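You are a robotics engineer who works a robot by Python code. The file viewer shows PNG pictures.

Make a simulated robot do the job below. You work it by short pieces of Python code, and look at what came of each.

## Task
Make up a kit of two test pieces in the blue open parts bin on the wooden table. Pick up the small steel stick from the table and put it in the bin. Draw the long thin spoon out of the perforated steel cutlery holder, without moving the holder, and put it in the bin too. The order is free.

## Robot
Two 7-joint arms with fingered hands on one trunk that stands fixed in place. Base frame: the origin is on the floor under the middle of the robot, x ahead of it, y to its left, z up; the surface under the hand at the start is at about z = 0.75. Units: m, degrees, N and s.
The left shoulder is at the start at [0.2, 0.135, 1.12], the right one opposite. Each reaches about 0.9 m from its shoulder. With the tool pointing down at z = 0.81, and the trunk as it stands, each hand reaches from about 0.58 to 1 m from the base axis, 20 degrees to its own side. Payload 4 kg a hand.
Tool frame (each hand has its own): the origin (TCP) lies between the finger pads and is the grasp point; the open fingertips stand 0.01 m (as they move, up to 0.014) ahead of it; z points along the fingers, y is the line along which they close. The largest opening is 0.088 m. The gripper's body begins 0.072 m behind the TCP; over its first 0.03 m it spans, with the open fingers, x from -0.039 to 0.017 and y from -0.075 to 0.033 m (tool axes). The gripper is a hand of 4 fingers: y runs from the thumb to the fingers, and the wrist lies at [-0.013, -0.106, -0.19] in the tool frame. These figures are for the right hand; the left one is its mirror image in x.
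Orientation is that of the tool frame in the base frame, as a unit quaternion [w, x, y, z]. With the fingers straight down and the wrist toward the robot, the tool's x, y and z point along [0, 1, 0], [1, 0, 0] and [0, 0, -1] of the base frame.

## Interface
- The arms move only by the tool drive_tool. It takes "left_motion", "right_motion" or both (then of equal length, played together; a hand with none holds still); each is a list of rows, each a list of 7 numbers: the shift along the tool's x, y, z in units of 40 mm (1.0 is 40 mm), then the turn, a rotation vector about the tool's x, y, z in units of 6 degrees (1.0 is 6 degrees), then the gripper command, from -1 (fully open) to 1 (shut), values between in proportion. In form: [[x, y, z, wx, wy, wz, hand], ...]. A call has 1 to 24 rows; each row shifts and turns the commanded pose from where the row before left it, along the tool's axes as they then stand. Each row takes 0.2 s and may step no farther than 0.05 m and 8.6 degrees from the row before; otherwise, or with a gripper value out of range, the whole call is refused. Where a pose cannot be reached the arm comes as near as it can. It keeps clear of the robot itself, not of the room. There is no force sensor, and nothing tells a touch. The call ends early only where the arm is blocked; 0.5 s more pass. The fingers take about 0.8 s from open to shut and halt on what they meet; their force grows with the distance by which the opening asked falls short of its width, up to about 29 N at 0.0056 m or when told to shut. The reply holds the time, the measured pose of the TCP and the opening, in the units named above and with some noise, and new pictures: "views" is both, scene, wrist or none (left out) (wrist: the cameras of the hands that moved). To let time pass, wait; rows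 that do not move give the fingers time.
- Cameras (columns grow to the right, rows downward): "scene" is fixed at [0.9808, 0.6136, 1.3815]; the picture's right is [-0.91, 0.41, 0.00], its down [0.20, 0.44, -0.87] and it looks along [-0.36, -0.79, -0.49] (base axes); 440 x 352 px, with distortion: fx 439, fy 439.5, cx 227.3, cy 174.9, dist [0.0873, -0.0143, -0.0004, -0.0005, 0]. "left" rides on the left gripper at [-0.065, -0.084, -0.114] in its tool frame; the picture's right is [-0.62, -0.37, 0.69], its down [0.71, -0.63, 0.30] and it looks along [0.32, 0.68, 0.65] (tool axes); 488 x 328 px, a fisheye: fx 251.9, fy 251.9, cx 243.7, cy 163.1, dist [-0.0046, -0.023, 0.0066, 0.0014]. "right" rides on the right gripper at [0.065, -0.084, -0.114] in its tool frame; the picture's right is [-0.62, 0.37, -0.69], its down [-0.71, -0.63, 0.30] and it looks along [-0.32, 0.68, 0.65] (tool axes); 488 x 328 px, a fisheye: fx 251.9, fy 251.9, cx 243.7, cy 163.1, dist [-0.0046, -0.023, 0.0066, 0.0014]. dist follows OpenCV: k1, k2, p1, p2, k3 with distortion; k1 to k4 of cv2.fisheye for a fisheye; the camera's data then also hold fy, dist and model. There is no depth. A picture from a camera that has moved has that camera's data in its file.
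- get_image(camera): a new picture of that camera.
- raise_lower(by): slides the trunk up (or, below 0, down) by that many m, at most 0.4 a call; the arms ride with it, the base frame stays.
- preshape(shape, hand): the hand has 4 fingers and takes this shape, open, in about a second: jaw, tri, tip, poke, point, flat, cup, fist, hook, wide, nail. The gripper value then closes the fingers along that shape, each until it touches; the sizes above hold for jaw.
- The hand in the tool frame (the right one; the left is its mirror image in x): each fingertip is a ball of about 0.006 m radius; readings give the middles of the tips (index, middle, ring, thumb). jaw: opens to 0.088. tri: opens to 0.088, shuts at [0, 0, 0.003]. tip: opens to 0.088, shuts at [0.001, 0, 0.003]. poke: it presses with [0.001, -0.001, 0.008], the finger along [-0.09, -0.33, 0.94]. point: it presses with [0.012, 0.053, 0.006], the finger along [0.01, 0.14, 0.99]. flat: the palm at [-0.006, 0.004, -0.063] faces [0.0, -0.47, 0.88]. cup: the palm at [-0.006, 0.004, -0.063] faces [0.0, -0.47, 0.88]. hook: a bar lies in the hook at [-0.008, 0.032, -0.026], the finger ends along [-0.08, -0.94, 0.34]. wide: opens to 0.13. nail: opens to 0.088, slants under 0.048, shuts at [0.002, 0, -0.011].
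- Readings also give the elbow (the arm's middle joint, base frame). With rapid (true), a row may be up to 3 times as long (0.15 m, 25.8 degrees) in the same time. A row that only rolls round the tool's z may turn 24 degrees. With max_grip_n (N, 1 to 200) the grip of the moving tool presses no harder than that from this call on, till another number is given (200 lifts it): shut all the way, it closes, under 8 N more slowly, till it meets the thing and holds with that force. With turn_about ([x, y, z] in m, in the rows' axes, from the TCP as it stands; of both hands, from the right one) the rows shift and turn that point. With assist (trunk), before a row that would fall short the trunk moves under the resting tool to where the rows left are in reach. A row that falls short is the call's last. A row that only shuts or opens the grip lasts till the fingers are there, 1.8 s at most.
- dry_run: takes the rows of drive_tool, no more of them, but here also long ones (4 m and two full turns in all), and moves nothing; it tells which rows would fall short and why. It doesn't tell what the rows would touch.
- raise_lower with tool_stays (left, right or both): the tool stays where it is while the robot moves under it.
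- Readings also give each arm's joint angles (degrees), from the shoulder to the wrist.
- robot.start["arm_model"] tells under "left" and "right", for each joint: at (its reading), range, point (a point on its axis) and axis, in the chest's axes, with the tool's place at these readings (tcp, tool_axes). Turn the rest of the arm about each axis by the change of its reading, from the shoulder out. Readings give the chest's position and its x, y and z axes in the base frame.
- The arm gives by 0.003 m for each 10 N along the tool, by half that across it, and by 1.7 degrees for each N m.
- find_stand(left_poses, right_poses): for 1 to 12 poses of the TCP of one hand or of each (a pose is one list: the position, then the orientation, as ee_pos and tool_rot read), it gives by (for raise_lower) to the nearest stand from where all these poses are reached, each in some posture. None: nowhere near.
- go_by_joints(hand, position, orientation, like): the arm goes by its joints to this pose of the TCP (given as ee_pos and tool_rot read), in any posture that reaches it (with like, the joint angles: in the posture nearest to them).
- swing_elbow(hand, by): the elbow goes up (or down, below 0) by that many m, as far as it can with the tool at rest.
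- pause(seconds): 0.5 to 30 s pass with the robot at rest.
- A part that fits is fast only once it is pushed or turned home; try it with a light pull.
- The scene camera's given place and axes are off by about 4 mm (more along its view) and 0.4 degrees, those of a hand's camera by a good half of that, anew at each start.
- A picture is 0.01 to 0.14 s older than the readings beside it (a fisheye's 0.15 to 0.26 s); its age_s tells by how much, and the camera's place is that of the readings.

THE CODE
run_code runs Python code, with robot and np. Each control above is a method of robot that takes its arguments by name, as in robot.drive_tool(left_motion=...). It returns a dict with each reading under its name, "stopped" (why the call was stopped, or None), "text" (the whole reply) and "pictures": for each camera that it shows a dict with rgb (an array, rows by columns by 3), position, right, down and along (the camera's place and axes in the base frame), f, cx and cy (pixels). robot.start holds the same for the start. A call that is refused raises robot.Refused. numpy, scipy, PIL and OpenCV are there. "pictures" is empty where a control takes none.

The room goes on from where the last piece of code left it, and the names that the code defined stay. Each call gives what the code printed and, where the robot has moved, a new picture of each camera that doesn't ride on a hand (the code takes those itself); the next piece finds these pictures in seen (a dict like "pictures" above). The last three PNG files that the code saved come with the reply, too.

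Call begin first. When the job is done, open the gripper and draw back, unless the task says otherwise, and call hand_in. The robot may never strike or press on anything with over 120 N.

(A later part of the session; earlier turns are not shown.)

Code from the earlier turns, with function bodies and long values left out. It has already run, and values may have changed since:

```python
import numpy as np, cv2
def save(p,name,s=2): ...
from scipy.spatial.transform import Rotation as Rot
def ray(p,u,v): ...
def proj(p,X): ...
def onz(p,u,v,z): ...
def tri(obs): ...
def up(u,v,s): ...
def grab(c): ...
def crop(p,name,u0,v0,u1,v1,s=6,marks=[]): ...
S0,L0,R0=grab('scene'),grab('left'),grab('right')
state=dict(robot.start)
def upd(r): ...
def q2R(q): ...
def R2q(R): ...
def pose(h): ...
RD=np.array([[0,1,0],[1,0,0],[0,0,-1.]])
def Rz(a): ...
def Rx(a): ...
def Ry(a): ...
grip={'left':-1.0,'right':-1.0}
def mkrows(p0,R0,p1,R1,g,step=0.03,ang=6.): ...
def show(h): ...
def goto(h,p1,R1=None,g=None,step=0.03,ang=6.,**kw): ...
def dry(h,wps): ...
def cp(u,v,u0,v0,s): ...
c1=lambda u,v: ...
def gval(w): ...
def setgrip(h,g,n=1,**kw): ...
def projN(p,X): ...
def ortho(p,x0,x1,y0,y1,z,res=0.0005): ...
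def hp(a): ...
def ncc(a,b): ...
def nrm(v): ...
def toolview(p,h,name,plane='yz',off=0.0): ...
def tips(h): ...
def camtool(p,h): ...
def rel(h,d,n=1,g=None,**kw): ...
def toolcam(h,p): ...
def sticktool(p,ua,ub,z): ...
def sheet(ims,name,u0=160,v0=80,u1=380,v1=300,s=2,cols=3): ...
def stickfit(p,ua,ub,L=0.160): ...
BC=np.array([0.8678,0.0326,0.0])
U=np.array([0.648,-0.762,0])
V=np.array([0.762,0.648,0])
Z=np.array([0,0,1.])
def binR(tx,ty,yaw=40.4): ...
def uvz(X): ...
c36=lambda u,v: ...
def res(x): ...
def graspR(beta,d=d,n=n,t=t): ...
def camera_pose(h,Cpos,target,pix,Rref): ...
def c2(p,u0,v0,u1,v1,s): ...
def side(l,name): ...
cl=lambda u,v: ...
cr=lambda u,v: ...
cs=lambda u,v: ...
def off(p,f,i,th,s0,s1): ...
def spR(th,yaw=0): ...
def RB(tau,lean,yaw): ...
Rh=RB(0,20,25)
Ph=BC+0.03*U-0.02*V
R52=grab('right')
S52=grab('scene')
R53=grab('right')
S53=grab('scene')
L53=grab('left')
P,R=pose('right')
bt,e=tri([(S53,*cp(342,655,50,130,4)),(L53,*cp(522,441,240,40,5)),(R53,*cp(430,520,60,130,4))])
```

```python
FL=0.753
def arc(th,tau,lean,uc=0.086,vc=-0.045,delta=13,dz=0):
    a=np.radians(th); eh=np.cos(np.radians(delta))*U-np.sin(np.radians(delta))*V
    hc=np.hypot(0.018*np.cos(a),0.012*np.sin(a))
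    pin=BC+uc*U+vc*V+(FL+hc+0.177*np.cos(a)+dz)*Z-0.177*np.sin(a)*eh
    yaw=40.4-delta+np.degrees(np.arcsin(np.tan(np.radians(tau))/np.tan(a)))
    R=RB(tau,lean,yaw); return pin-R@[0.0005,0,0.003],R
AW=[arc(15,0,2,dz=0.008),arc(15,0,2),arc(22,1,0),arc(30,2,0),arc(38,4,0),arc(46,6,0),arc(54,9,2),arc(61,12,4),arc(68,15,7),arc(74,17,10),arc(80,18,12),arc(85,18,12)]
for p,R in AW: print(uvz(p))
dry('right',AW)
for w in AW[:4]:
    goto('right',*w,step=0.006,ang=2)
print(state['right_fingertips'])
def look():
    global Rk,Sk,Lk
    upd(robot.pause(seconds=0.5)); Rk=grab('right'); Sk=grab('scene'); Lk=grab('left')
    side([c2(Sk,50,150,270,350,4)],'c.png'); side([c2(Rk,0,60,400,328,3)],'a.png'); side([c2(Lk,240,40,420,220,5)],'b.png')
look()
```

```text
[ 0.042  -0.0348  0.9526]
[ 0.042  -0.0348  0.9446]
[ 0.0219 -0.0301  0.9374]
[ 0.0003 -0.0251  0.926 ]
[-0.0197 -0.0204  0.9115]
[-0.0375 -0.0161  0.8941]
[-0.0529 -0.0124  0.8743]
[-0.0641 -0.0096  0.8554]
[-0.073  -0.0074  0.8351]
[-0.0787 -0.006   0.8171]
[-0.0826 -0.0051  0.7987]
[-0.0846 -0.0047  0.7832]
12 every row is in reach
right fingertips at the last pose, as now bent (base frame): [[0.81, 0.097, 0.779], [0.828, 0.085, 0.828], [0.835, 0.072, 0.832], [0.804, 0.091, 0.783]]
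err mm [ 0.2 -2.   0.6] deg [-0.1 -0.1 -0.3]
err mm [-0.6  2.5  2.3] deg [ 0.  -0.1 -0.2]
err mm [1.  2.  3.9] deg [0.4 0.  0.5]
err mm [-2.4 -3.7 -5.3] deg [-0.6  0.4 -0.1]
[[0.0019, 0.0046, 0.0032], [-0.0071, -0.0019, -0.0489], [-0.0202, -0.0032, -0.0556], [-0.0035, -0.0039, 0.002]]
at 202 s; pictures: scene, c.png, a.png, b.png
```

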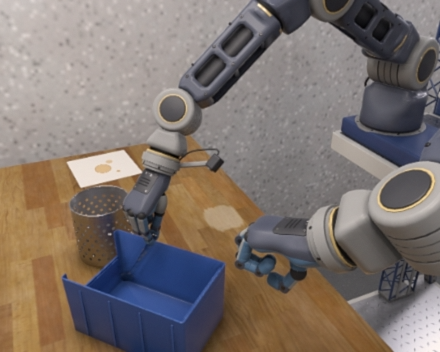

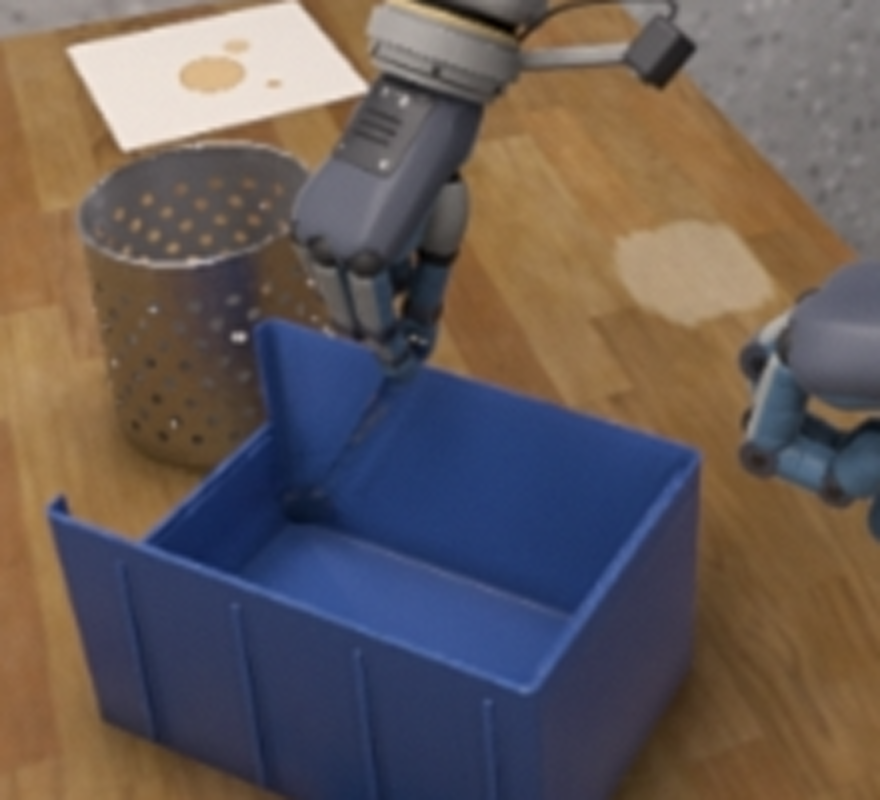

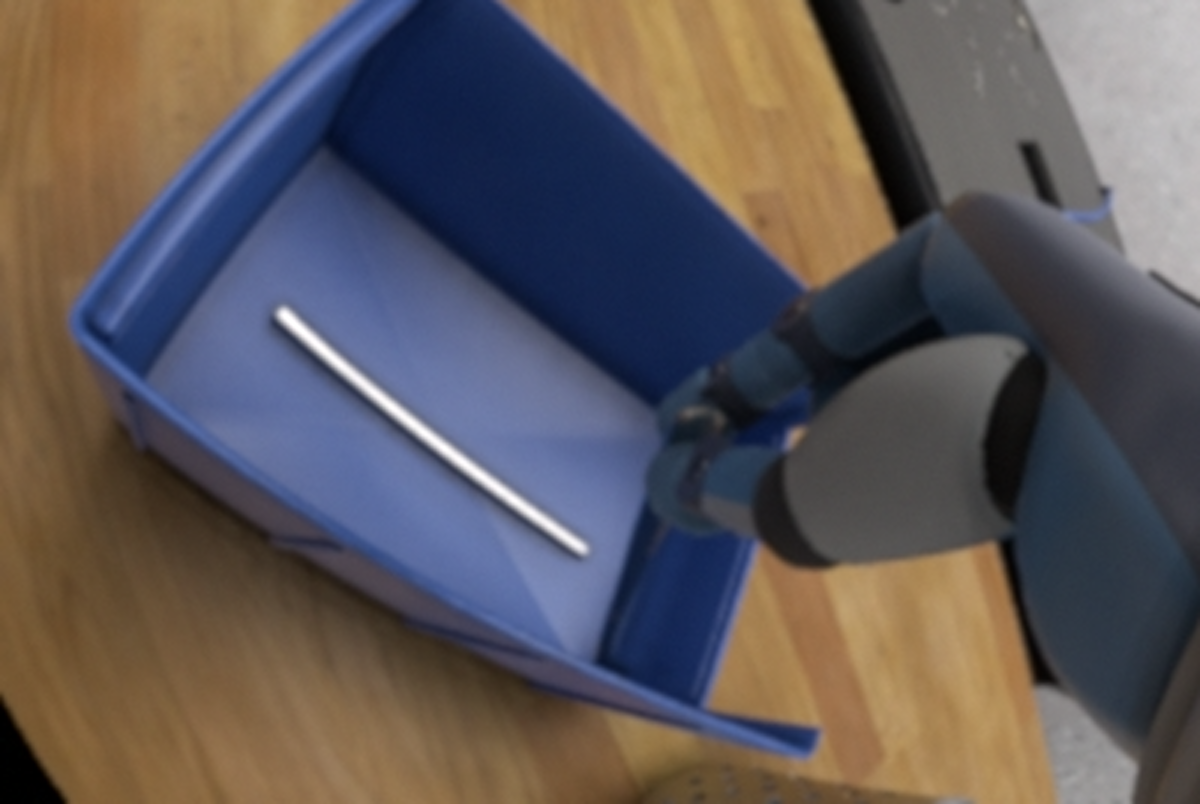

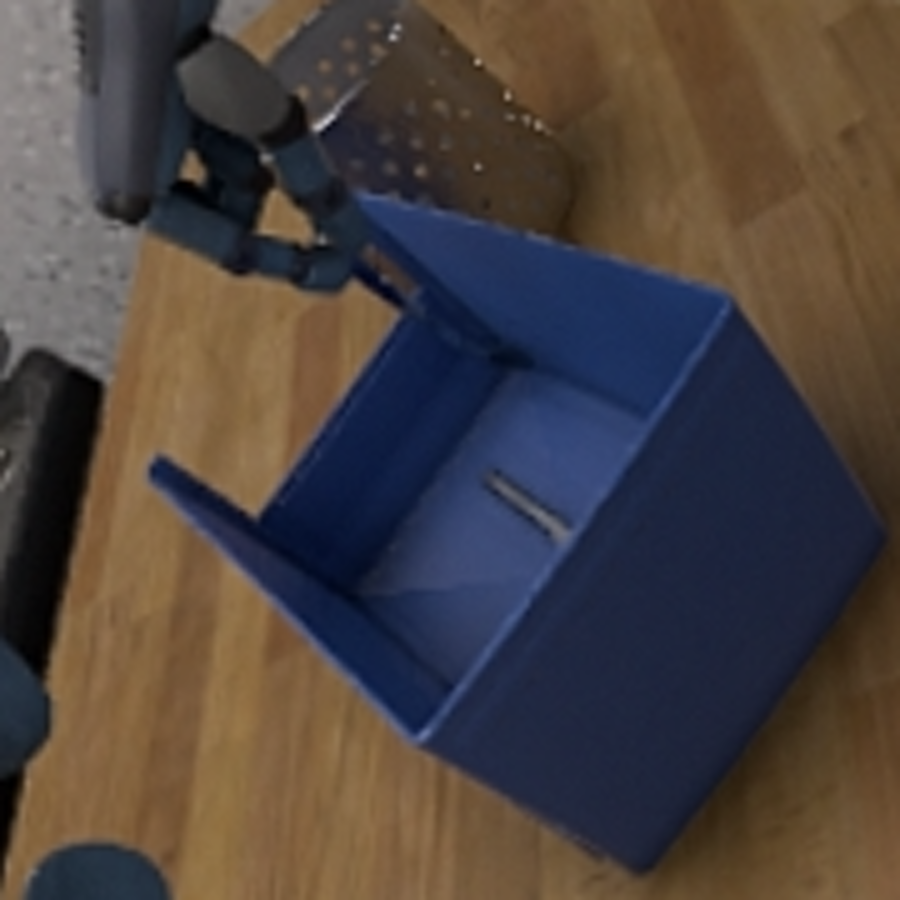

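```python
P,R=pose('right')
bc,e=tri([(Sk,*cp(305,503,50,150,4)),(Lk,*cp(511,357,240,40,5))]); print('bowl centre',uvz(bc),R.T@(bc-P),np.linalg.norm(bc-(P+R@[0,0,0.003])),e,'TCP',uvz(P))
side([c2(Rk,190,170,270,260,7),c2(R53,190,170,270,260,7)],'a.png')
side([c2(Sk,115,220,175,290,12)],'b.png')
side([c2(Lk,280,65,360,125,12)],'c.png')
```

```text
bowl centre [ 0.1006 -0.063   0.7714] [-0.1025 -0.0098  0.1504] 0.1797676355356604 [array([0.3, 1.6]), array([-0.6, -1.3])] TCP [ 0.0016 -0.0293  0.9207]
at 202 s; pictures: a.png, b.png, c.png
```

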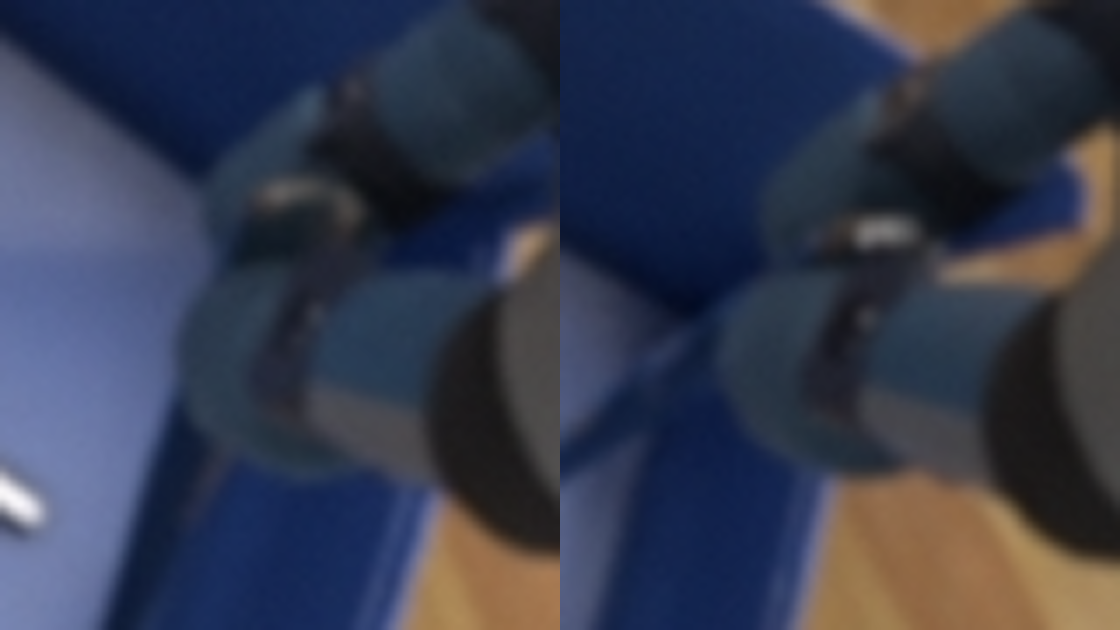

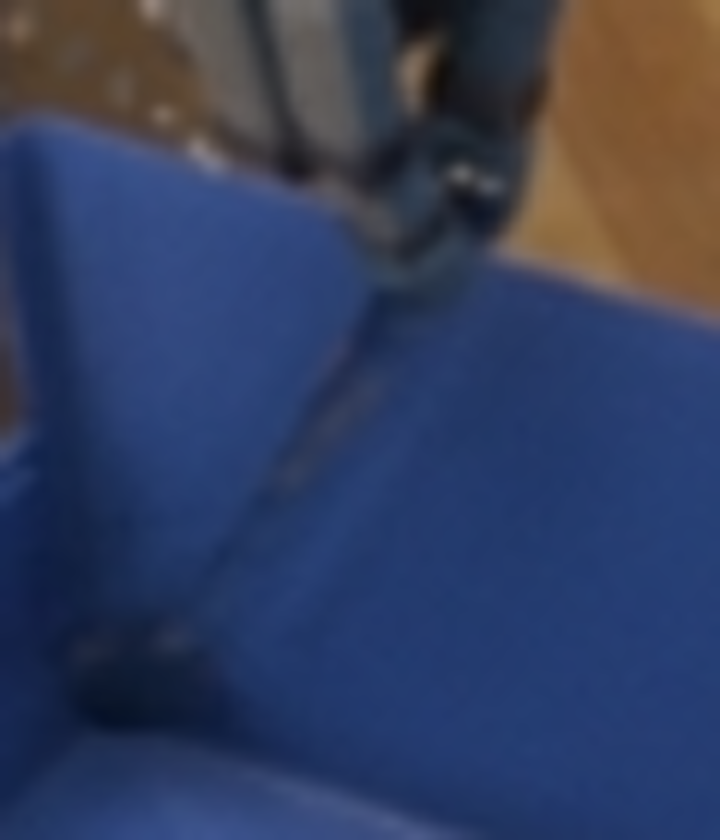

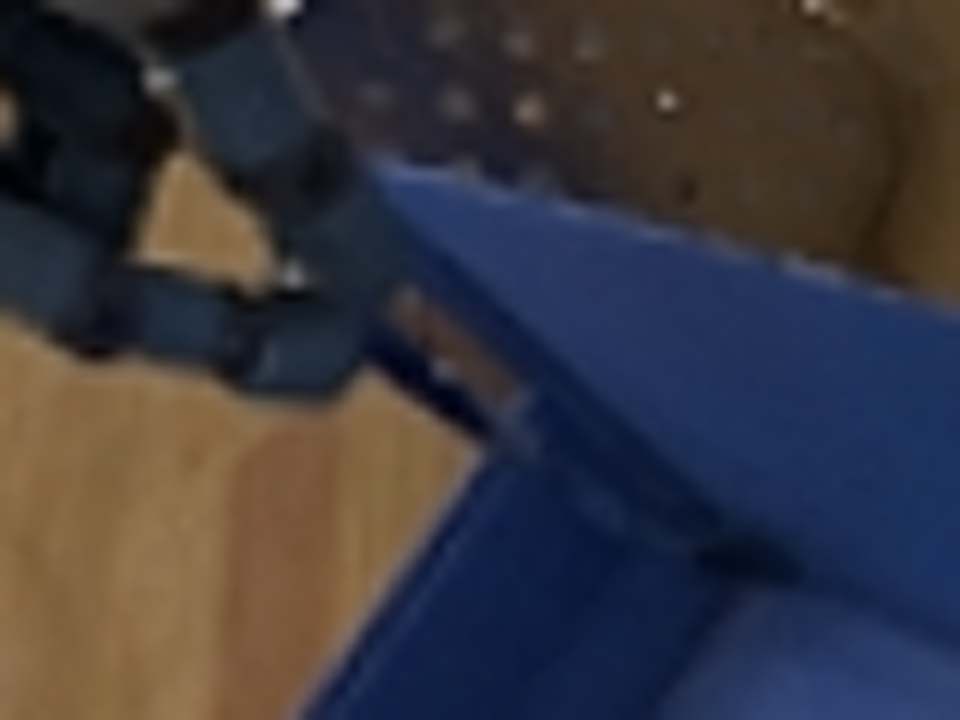

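```python
kw=dict(uc=0.086,vc=-0.052,delta=15,dz=0.001)
AW=[arc(*a,**kw) for a in [(38,4,0),(46,6,0),(54,9,2),(61,12,4),(68,15,7),(74,17,10),(80,18,12),(85,18,12)]]
def path(h,wps,step=0.006,ang=2):
    p0,R0=pose(h); rows=[]
    for p1,R1 in wps:
        rows+=mkrows(p0,R0,np.array(p1),R1,grip[h],step,ang); p0,R0=np.array(p1),R1
    for i in range(0,len(rows),24):
        r=upd(robot.drive_tool(**{h+'_motion':rows[i:i+24]}))
        if r.get('stopped'): print(r['text']); break
    p,R=pose(h); print('err mm',((p-p0)*1000).round(1),'deg',np.degrees(Rot.from_matrix(R@R0.T).as_rotvec()).round(1),'uvz',uvz(p),state[h+'_fingertips'])
path('right',AW[:4]); show('right')
look()
```

```text
err mm [-0.2  0.8 -1.6] deg [ 0.3 -0.1 -0.1] uvz [-0.0635 -0.0111  0.8548] [[0.0013, 0.0037, 0.0031], [-0.0071, -0.0019, -0.0489], [-0.0202, -0.0032, -0.0556], [0.0024, -0.0052, 0.0027]]
right p [0.8182 0.0738 0.8548] x [-0.518  0.852  0.071] y [ 0.829  0.521 -0.204] z [-0.21  -0.047 -0.976] w 0.0001 j [-25.1, 64.0, -18.9, 70.8, 53.2, 32.1, -53.0] elb [0.5101, -0.0047, 1.2473] chest [0.202, 0.0009, 1.1188]
at 206 s; pictures: scene, c.png, a.png, b.png
```

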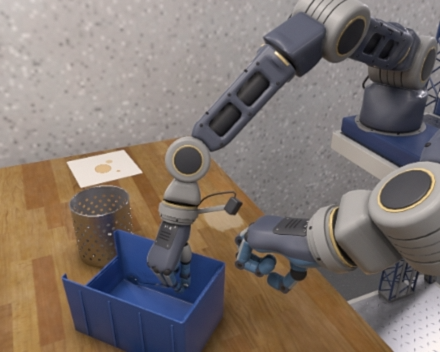

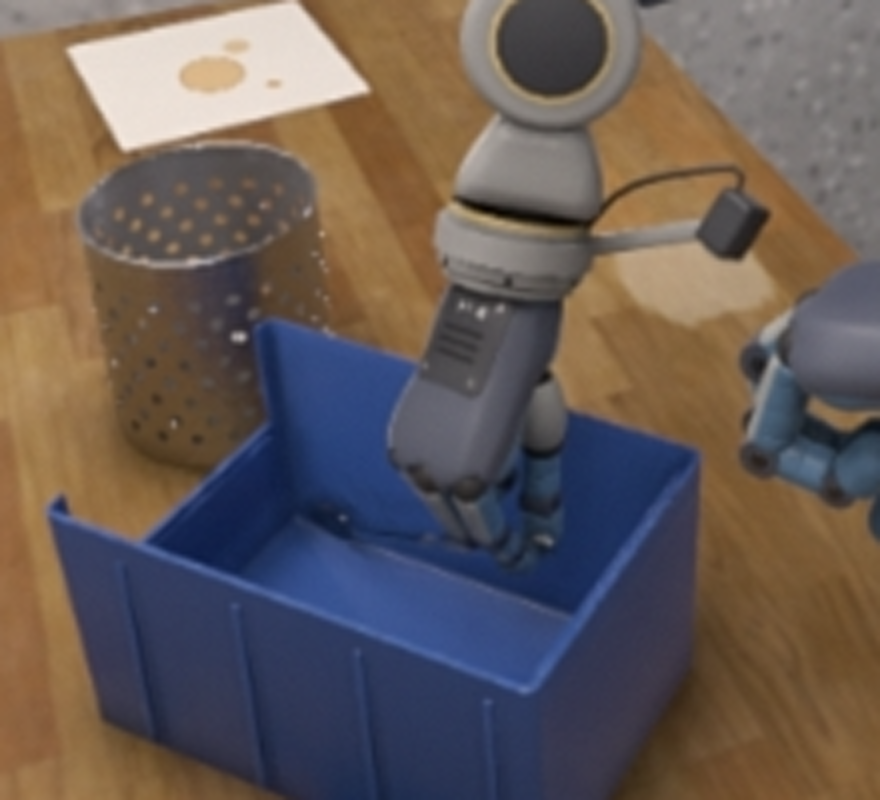

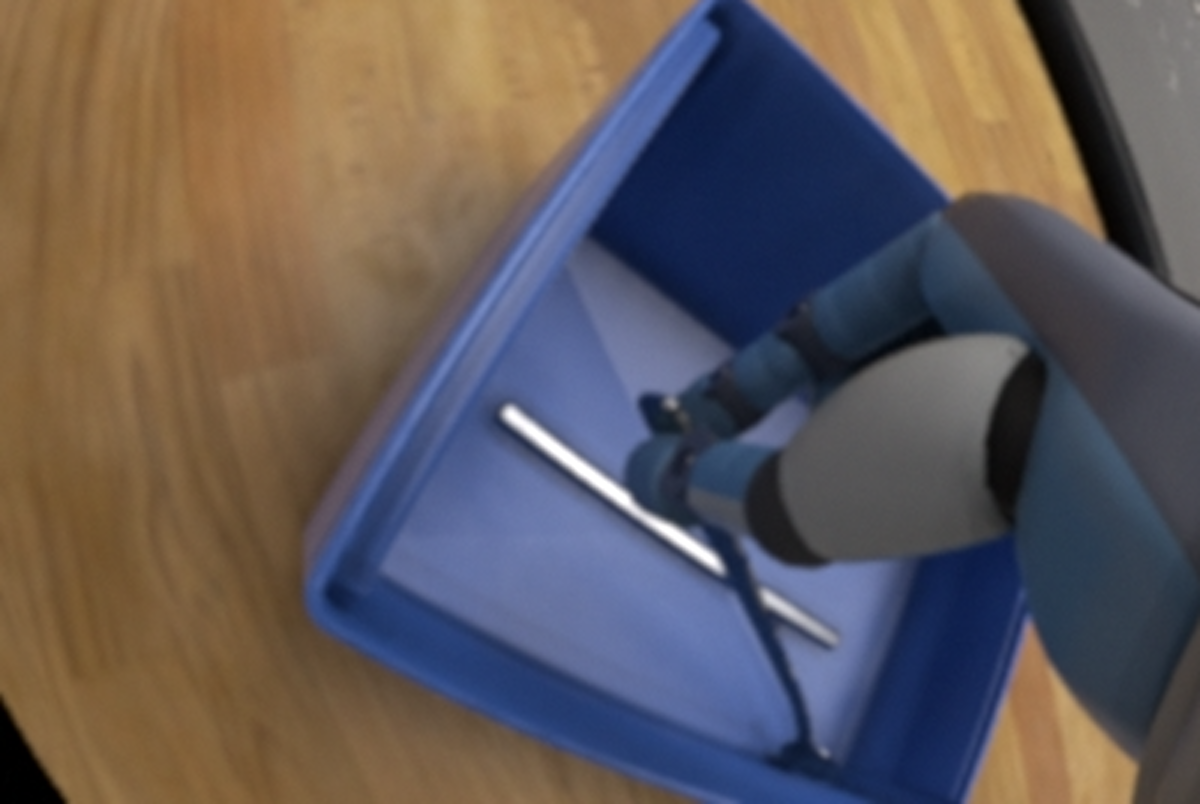

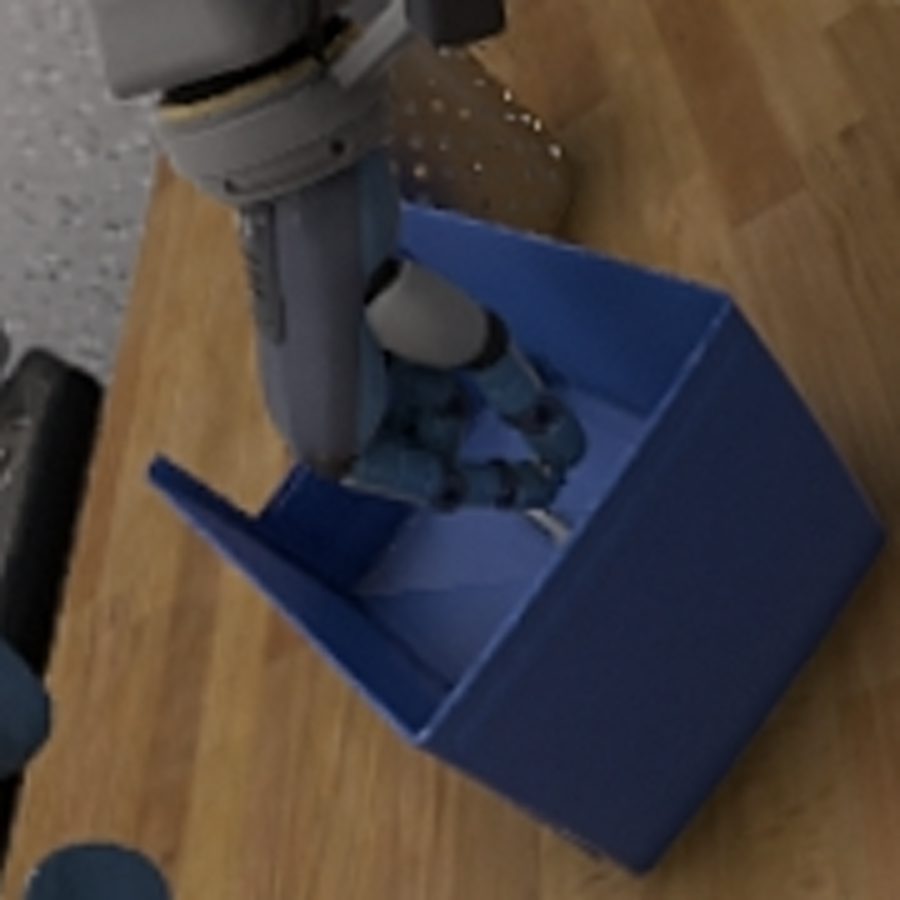

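```python
for z in (0.865,0.877): print([uvz(onz(Rk,*cp(u,v,0,60,3),z)) for u,v in [(375,590),(560,270),(718,42)]])
print([uvz(onz(Rk,*cp(u,v,0,60,3),0.877)) for u,v in [(312,605),(720,-5)]])
path('right',AW[4:7]); show('right')
look()
```

```text
[array([-0.108 , -0.0664,  0.865 ]), array([-0.109 , -0.0023,  0.865 ]), array([-0.109 ,  0.0679,  0.865 ])]
[array([-0.11  , -0.0658,  0.877 ]), array([-0.1109, -0.008 ,  0.877 ]), array([-0.1109,  0.0553,  0.877 ])]
[array([-0.1169, -0.0727,  0.877 ]), array([-0.1168,  0.067 ,  0.877 ])]
err mm [0.9 0.3 0. ] deg [-0.1 -0.1  0. ] uvz [-0.0807 -0.0054  0.7997] [[0.0012, 0.0046, 0.0024], [-0.0071, -0.0019, -0.0489], [-0.0202, -0.0032, -0.0556], [0.0013, -0.0054, 0.0032]]
right p [0.8114 0.0906 0.7997] x [-0.414  0.889  0.195] y [ 0.834  0.456 -0.309] z [-0.364  0.035 -0.931] w 0.0001 j [-24.3, 73.7, -19.8, 59.9, 52.5, 39.9, -40.9] elb [0.5265, 0.0009, 1.191] chest [0.2021, 0.0009, 1.1188]
at 210 s; pictures: scene, c.png, a.png, b.png
```

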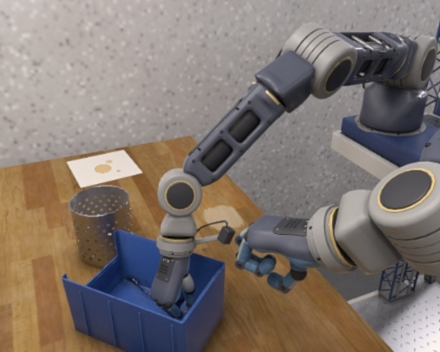

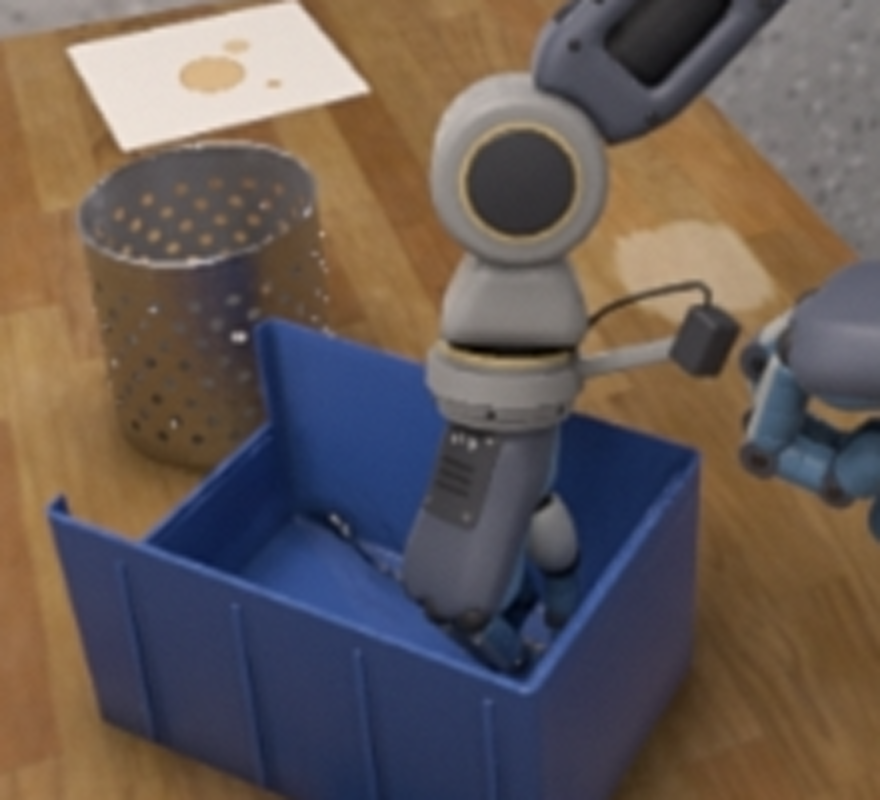

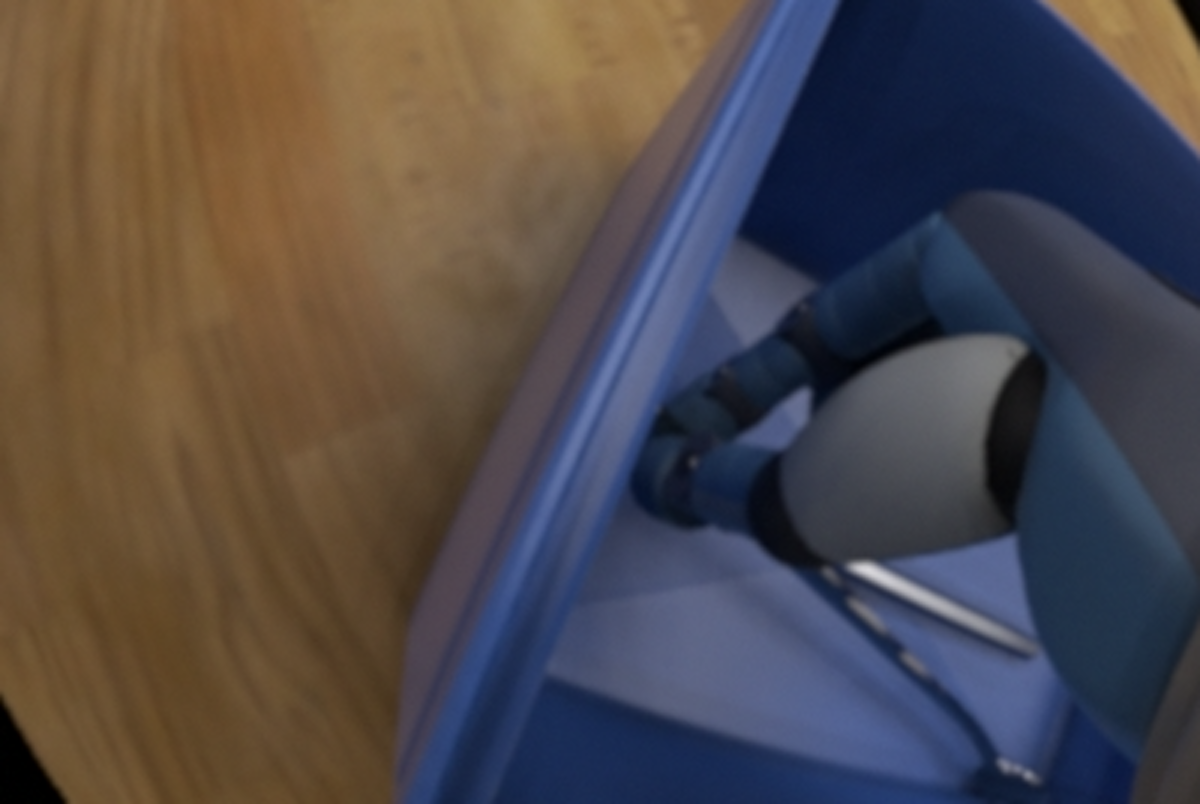

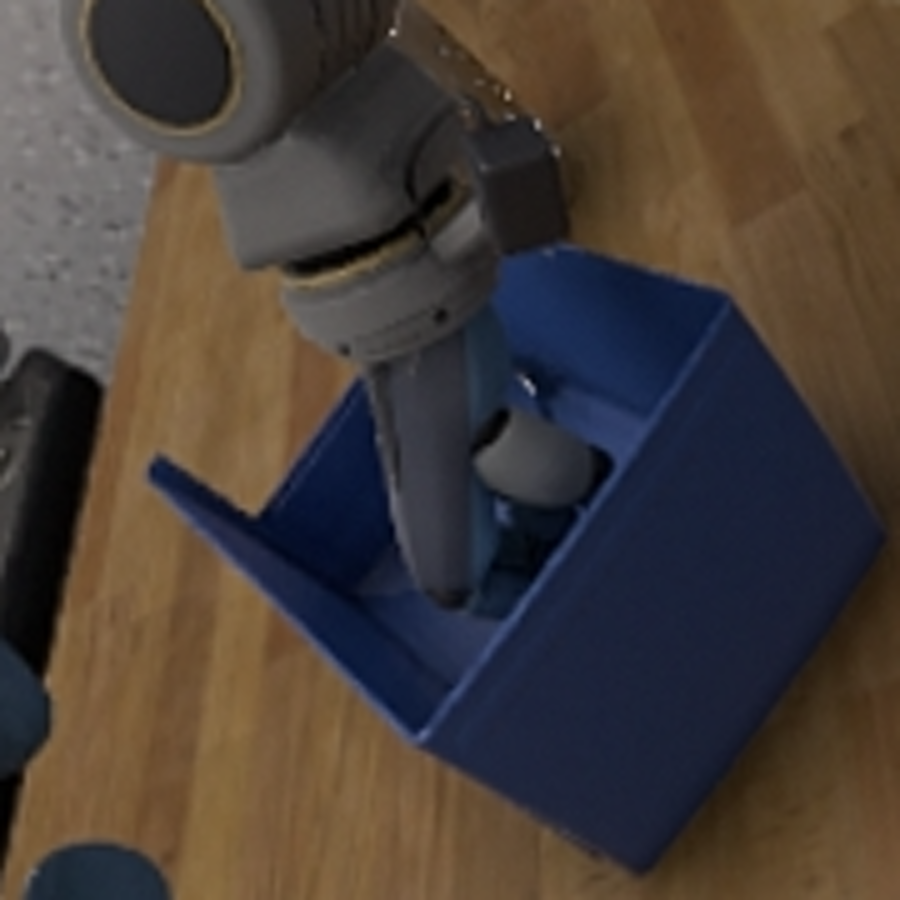

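```python
path('right',[(BC-0.084*U-0.010*V+0.776*Z,AW[-1][1])],step=0.004); show('right')
look()
```

```text
err mm [-0.3 -0.5  0.3] deg [-0.   0.2 -0.2] uvz [-0.0839 -0.0106  0.7763] [[0.0012, 0.0046, 0.0024], [-0.0071, -0.0019, -0.0489], [-0.0202, -0.0032, -0.0556], [0.0003, -0.0046, 0.0018]]
right p [0.8054 0.0896 0.7763] x [-0.384  0.902  0.199] y [ 0.847  0.43  -0.313] z [-0.368  0.048 -0.929] w 0.0001 j [-24.0, 75.4, -18.5, 60.8, 53.6, 37.1, -41.0] elb [0.5311, 0.0008, 1.1767] chest [0.2021, 0.0009, 1.1188]
at 212 s; pictures: scene, c.png, a.png, b.png
```

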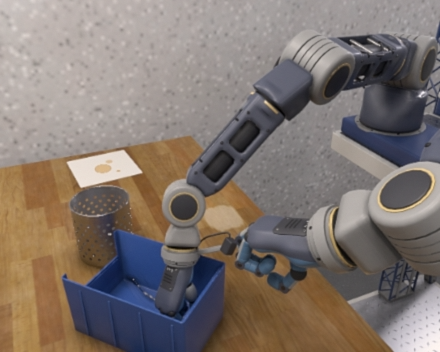

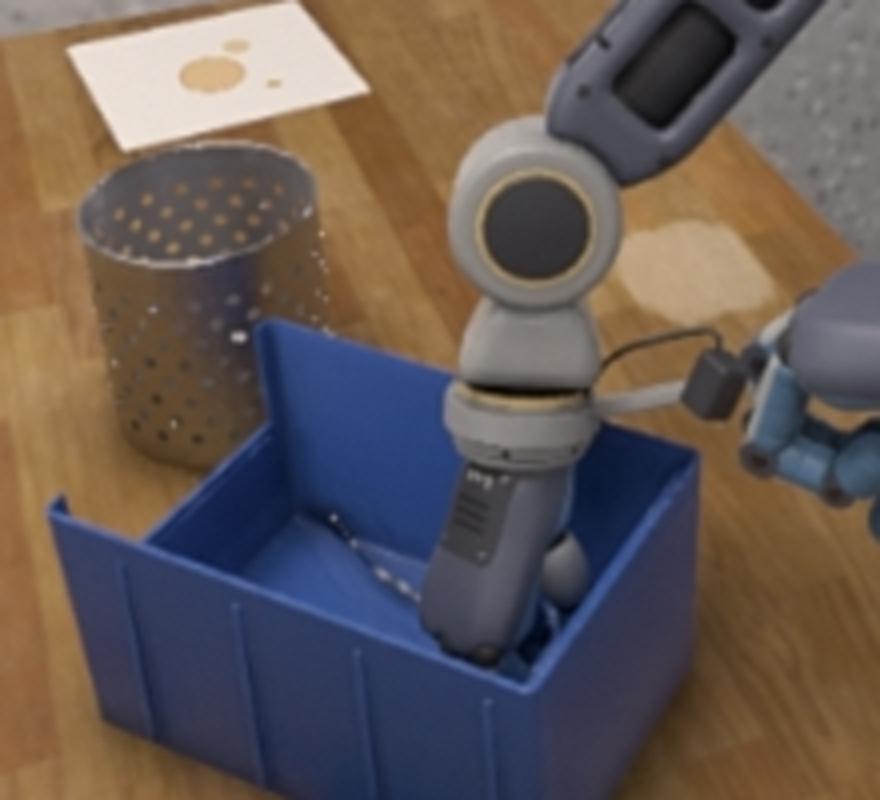

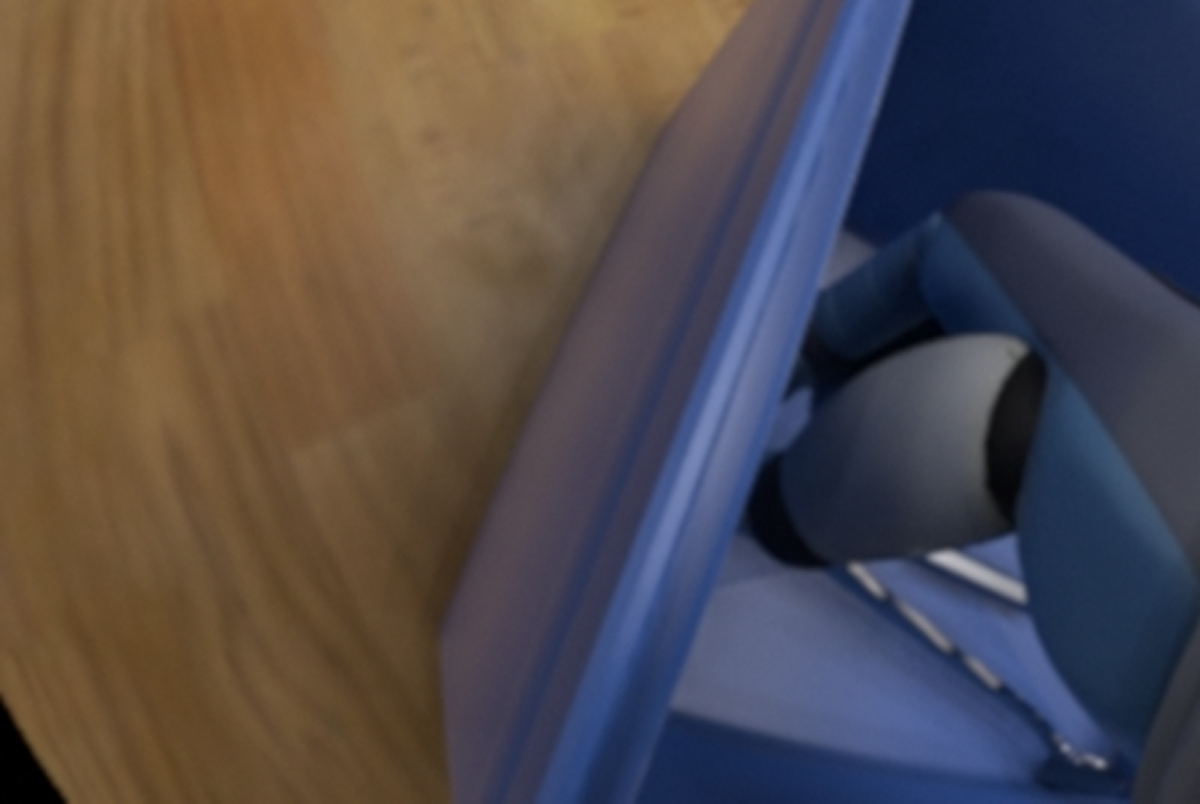

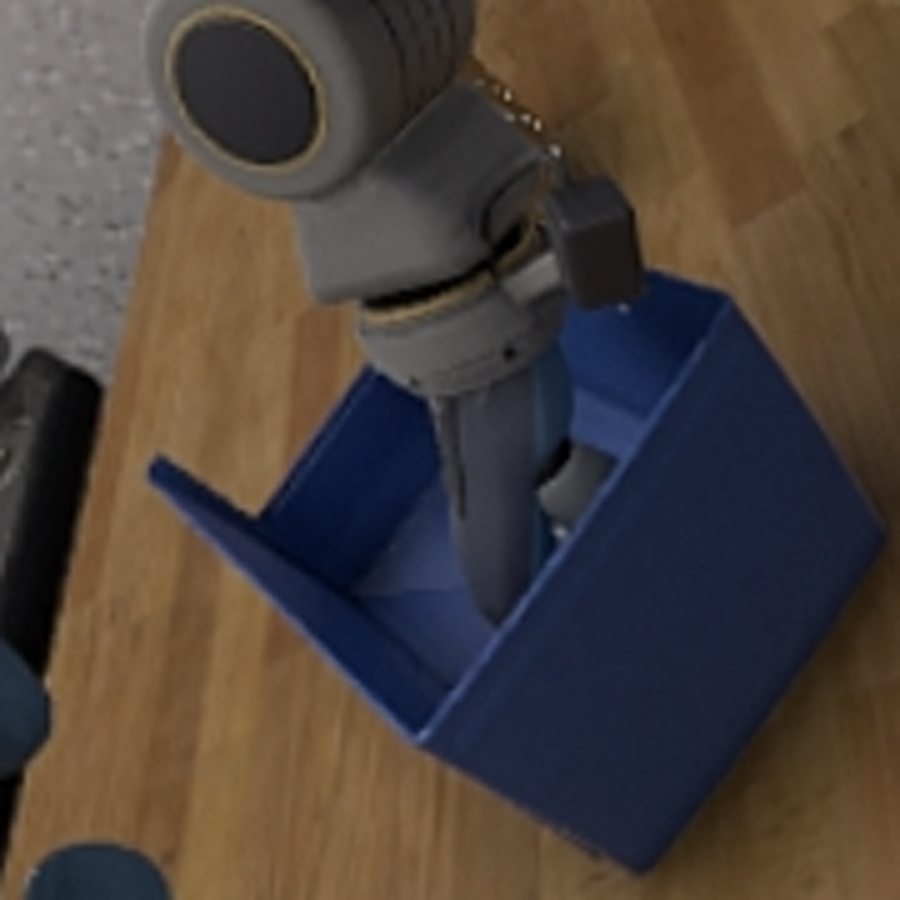

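```python
setgrip('right',gval(0.018),4)
upd(robot.pause(seconds=0.8))
rel('right',[0,0,0.03]+0.008*U,5)
look()
```

```text
w 0.0186 [[0.0004, 0.015, 0.0032], [-0.0069, -0.003, -0.0407], [-0.022, -0.0062, -0.0469], [-0.0002, -0.0163, 0.003]]
moved mm [ 4.1 -6.2 29.8] at [0.8095 0.0837 0.8063] w 0.0186 [[0.0004, 0.015, 0.0032], [-0.0069, -0.003, -0.0407], [-0.022, -0.0062, -0.0469], [-0.0002, -0.0163, 0.003]]
at 216 s; pictures: scene, c.png, a.png, b.png
```

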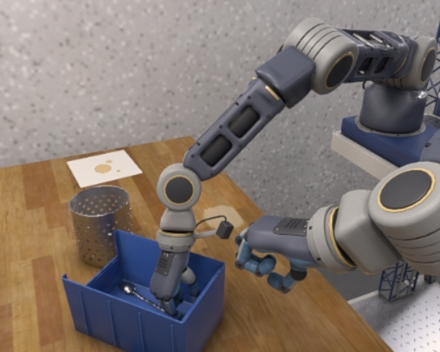

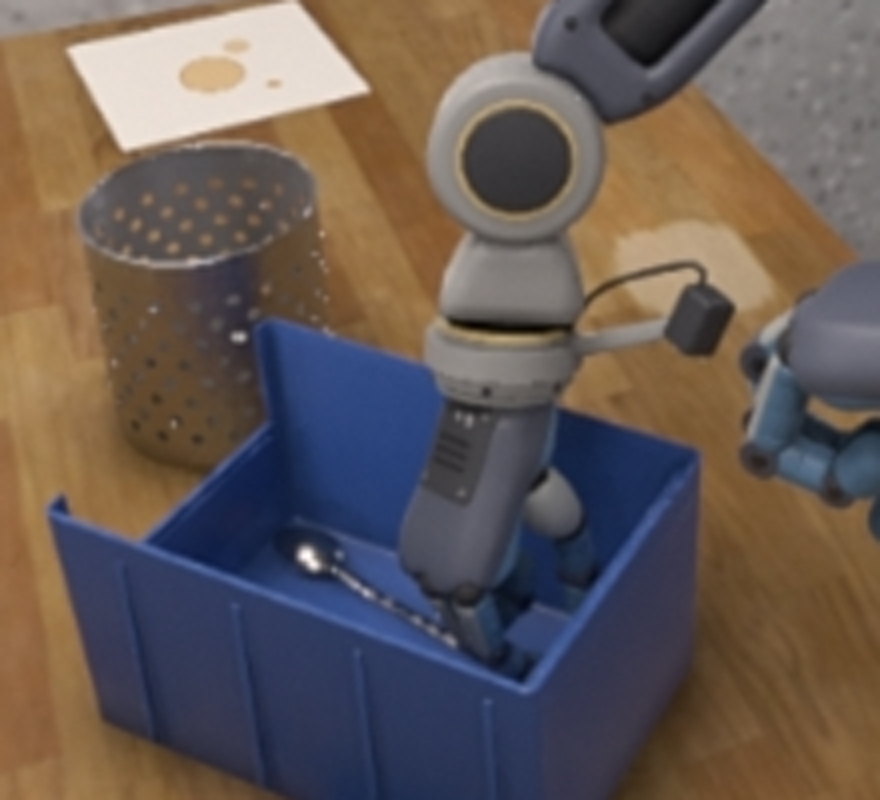

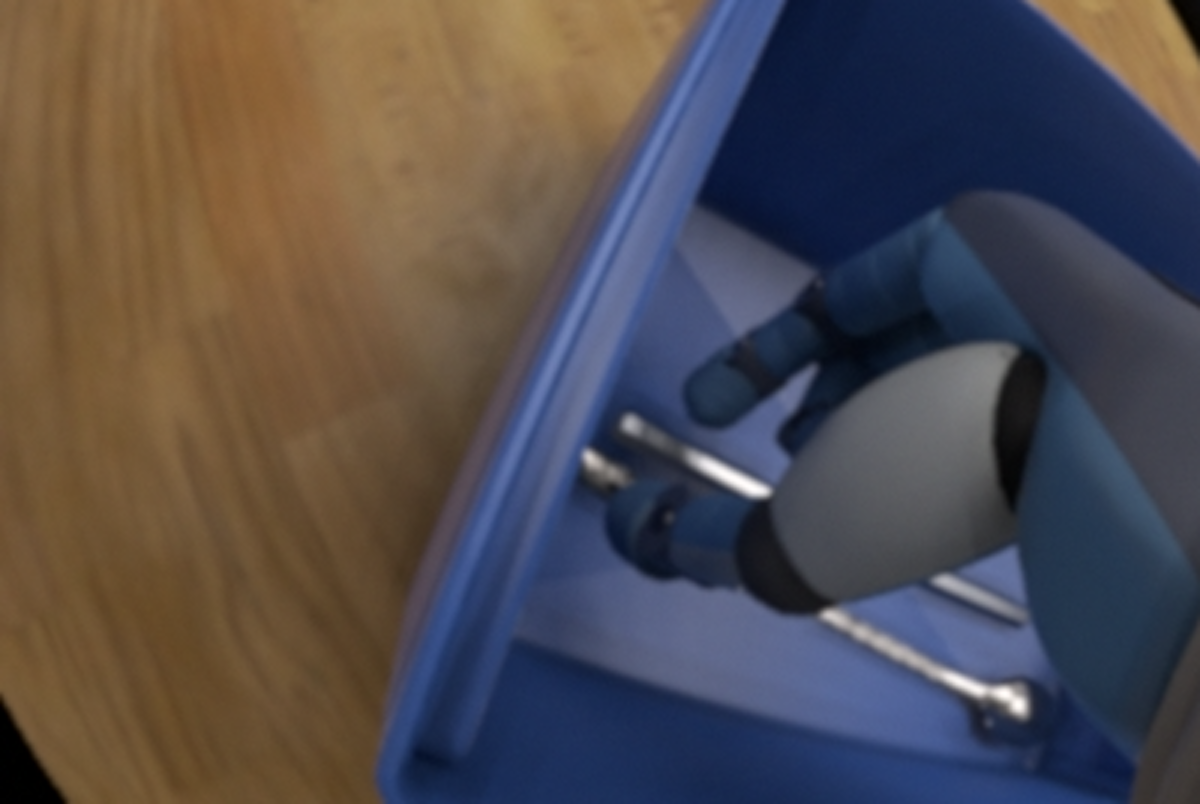

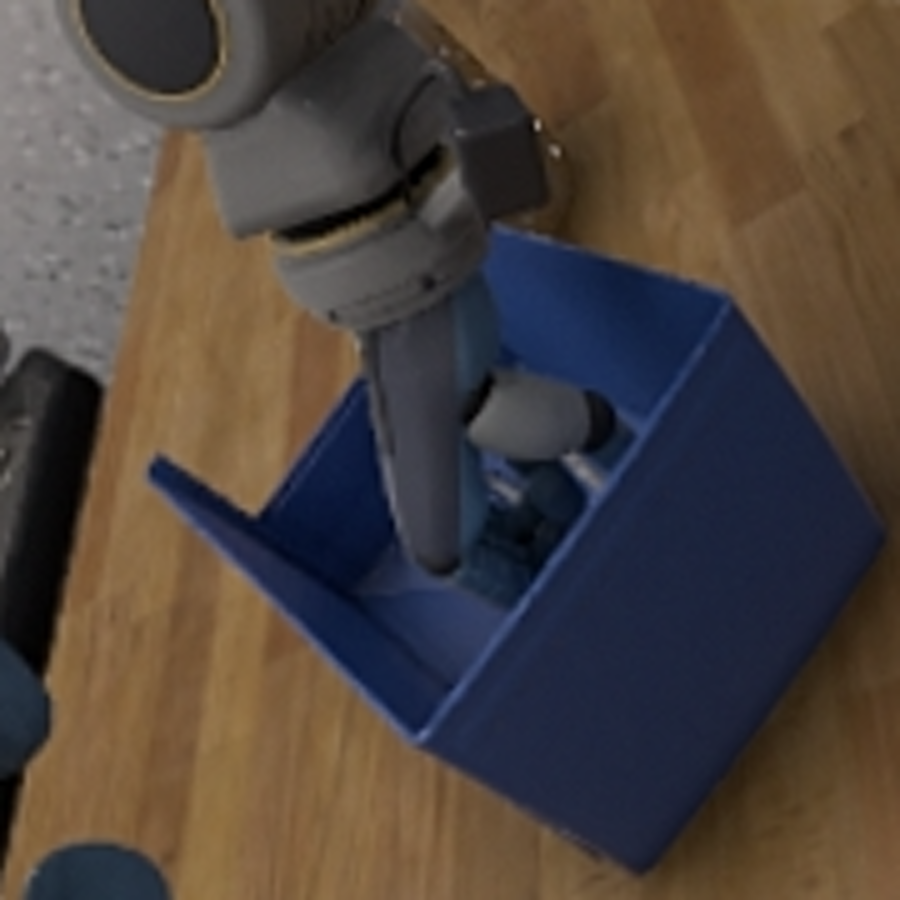

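```python
P,R=pose('right')
goto('right',BC-0.05*U-0.01*V+0.94*Z,R,step=0.012)
goto('right',[0.80,0.0,1.02],Rz(10)@RD,step=0.02)
setgrip('right',-1.0,1); setgrip('left',-1.0,1)
upd(robot.pause(seconds=0.5)); Rf=grab('right')
goto('right',[0.62,-0.25,1.10],RD,step=0.025)
goto('left',[0.62,0.23,1.10],RD,step=0.025)
upd(robot.pause(seconds=2)); Lf=grab('left'); Sf=grab('scene'); show('left'); show('right')
save(Rf,'a.png',2); save(Lf,'b.png',2)
side([c2(p,40,140,250,352,3) for p in (S0,Sf)],'c.png')
g=lambda p,b: np.asarray(p['rgb']).astype(np.float32).mean(-1)[b[1]:b[3],b[0]:b[2]]
for nme,b in [('holder',(64,200,112,270)),('bin',(170,255,235,350))]: print(nme,cv2.phaseCorrelate(g(S0,b),g(Sf,b)))
```

```text
err mm [-0.2  1.7  0.3] deg [0. 0. 0.]
err mm [ 0.4 -0.4 -0.9] deg [ 0.1 -0.1 -0. ]
w 0.0813 [[0.0001, 0.049, 0.0016], [-0.0069, -0.0028, -0.0385], [-0.022, -0.0062, -0.0469], [0.0004, -0.05, 0.0016]]
w 0.0829 [[-0.0009, 0.05, 0.0023], [0.0068, -0.0026, -0.0402], [0.021, -0.0056, -0.0467], [0.0, -0.05, 0.0017]]
err mm [-0.1 -0.5  1.4] deg [-0.1 -0.4 -0.1]
err mm [ 2.9  1.1 -0.9] deg [ 0.  -0.3  0. ]
left p [0.6231 0.2311 1.0988] x [0. 1. 0.] y [1.    0.    0.006] z [ 0.006  0.    -1.   ] w 0.0829 j [33.5, 5.5, 15.3, 126.5, 38.7, 15.9, -53.3] elb [0.2634, 0.1655, 1.474] chest [0.2019, 0.0001, 1.1178]
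right p [ 0.62   -0.2507  1.101 ] x [ 0.001  1.    -0.001] y [ 1.    -0.001  0.007] z [ 0.007 -0.001 -1.   ] w 0.0813 j [-5.2, 6.4, -29.4, 125.8, 52.8, 21.1, -68.5] elb [0.2727, -0.1465, 1.4748] chest [0.2019, 0.0001, 1.1178]
holder ((-0.09870960035393495, 0.0025960124281070307), 0.9337725057094185)
bin ((-0.1283937042155543, -0.08922748560924987), 0.8948882388778858)
at 239 s; pictures: scene, a.png, b.png, c.png
```

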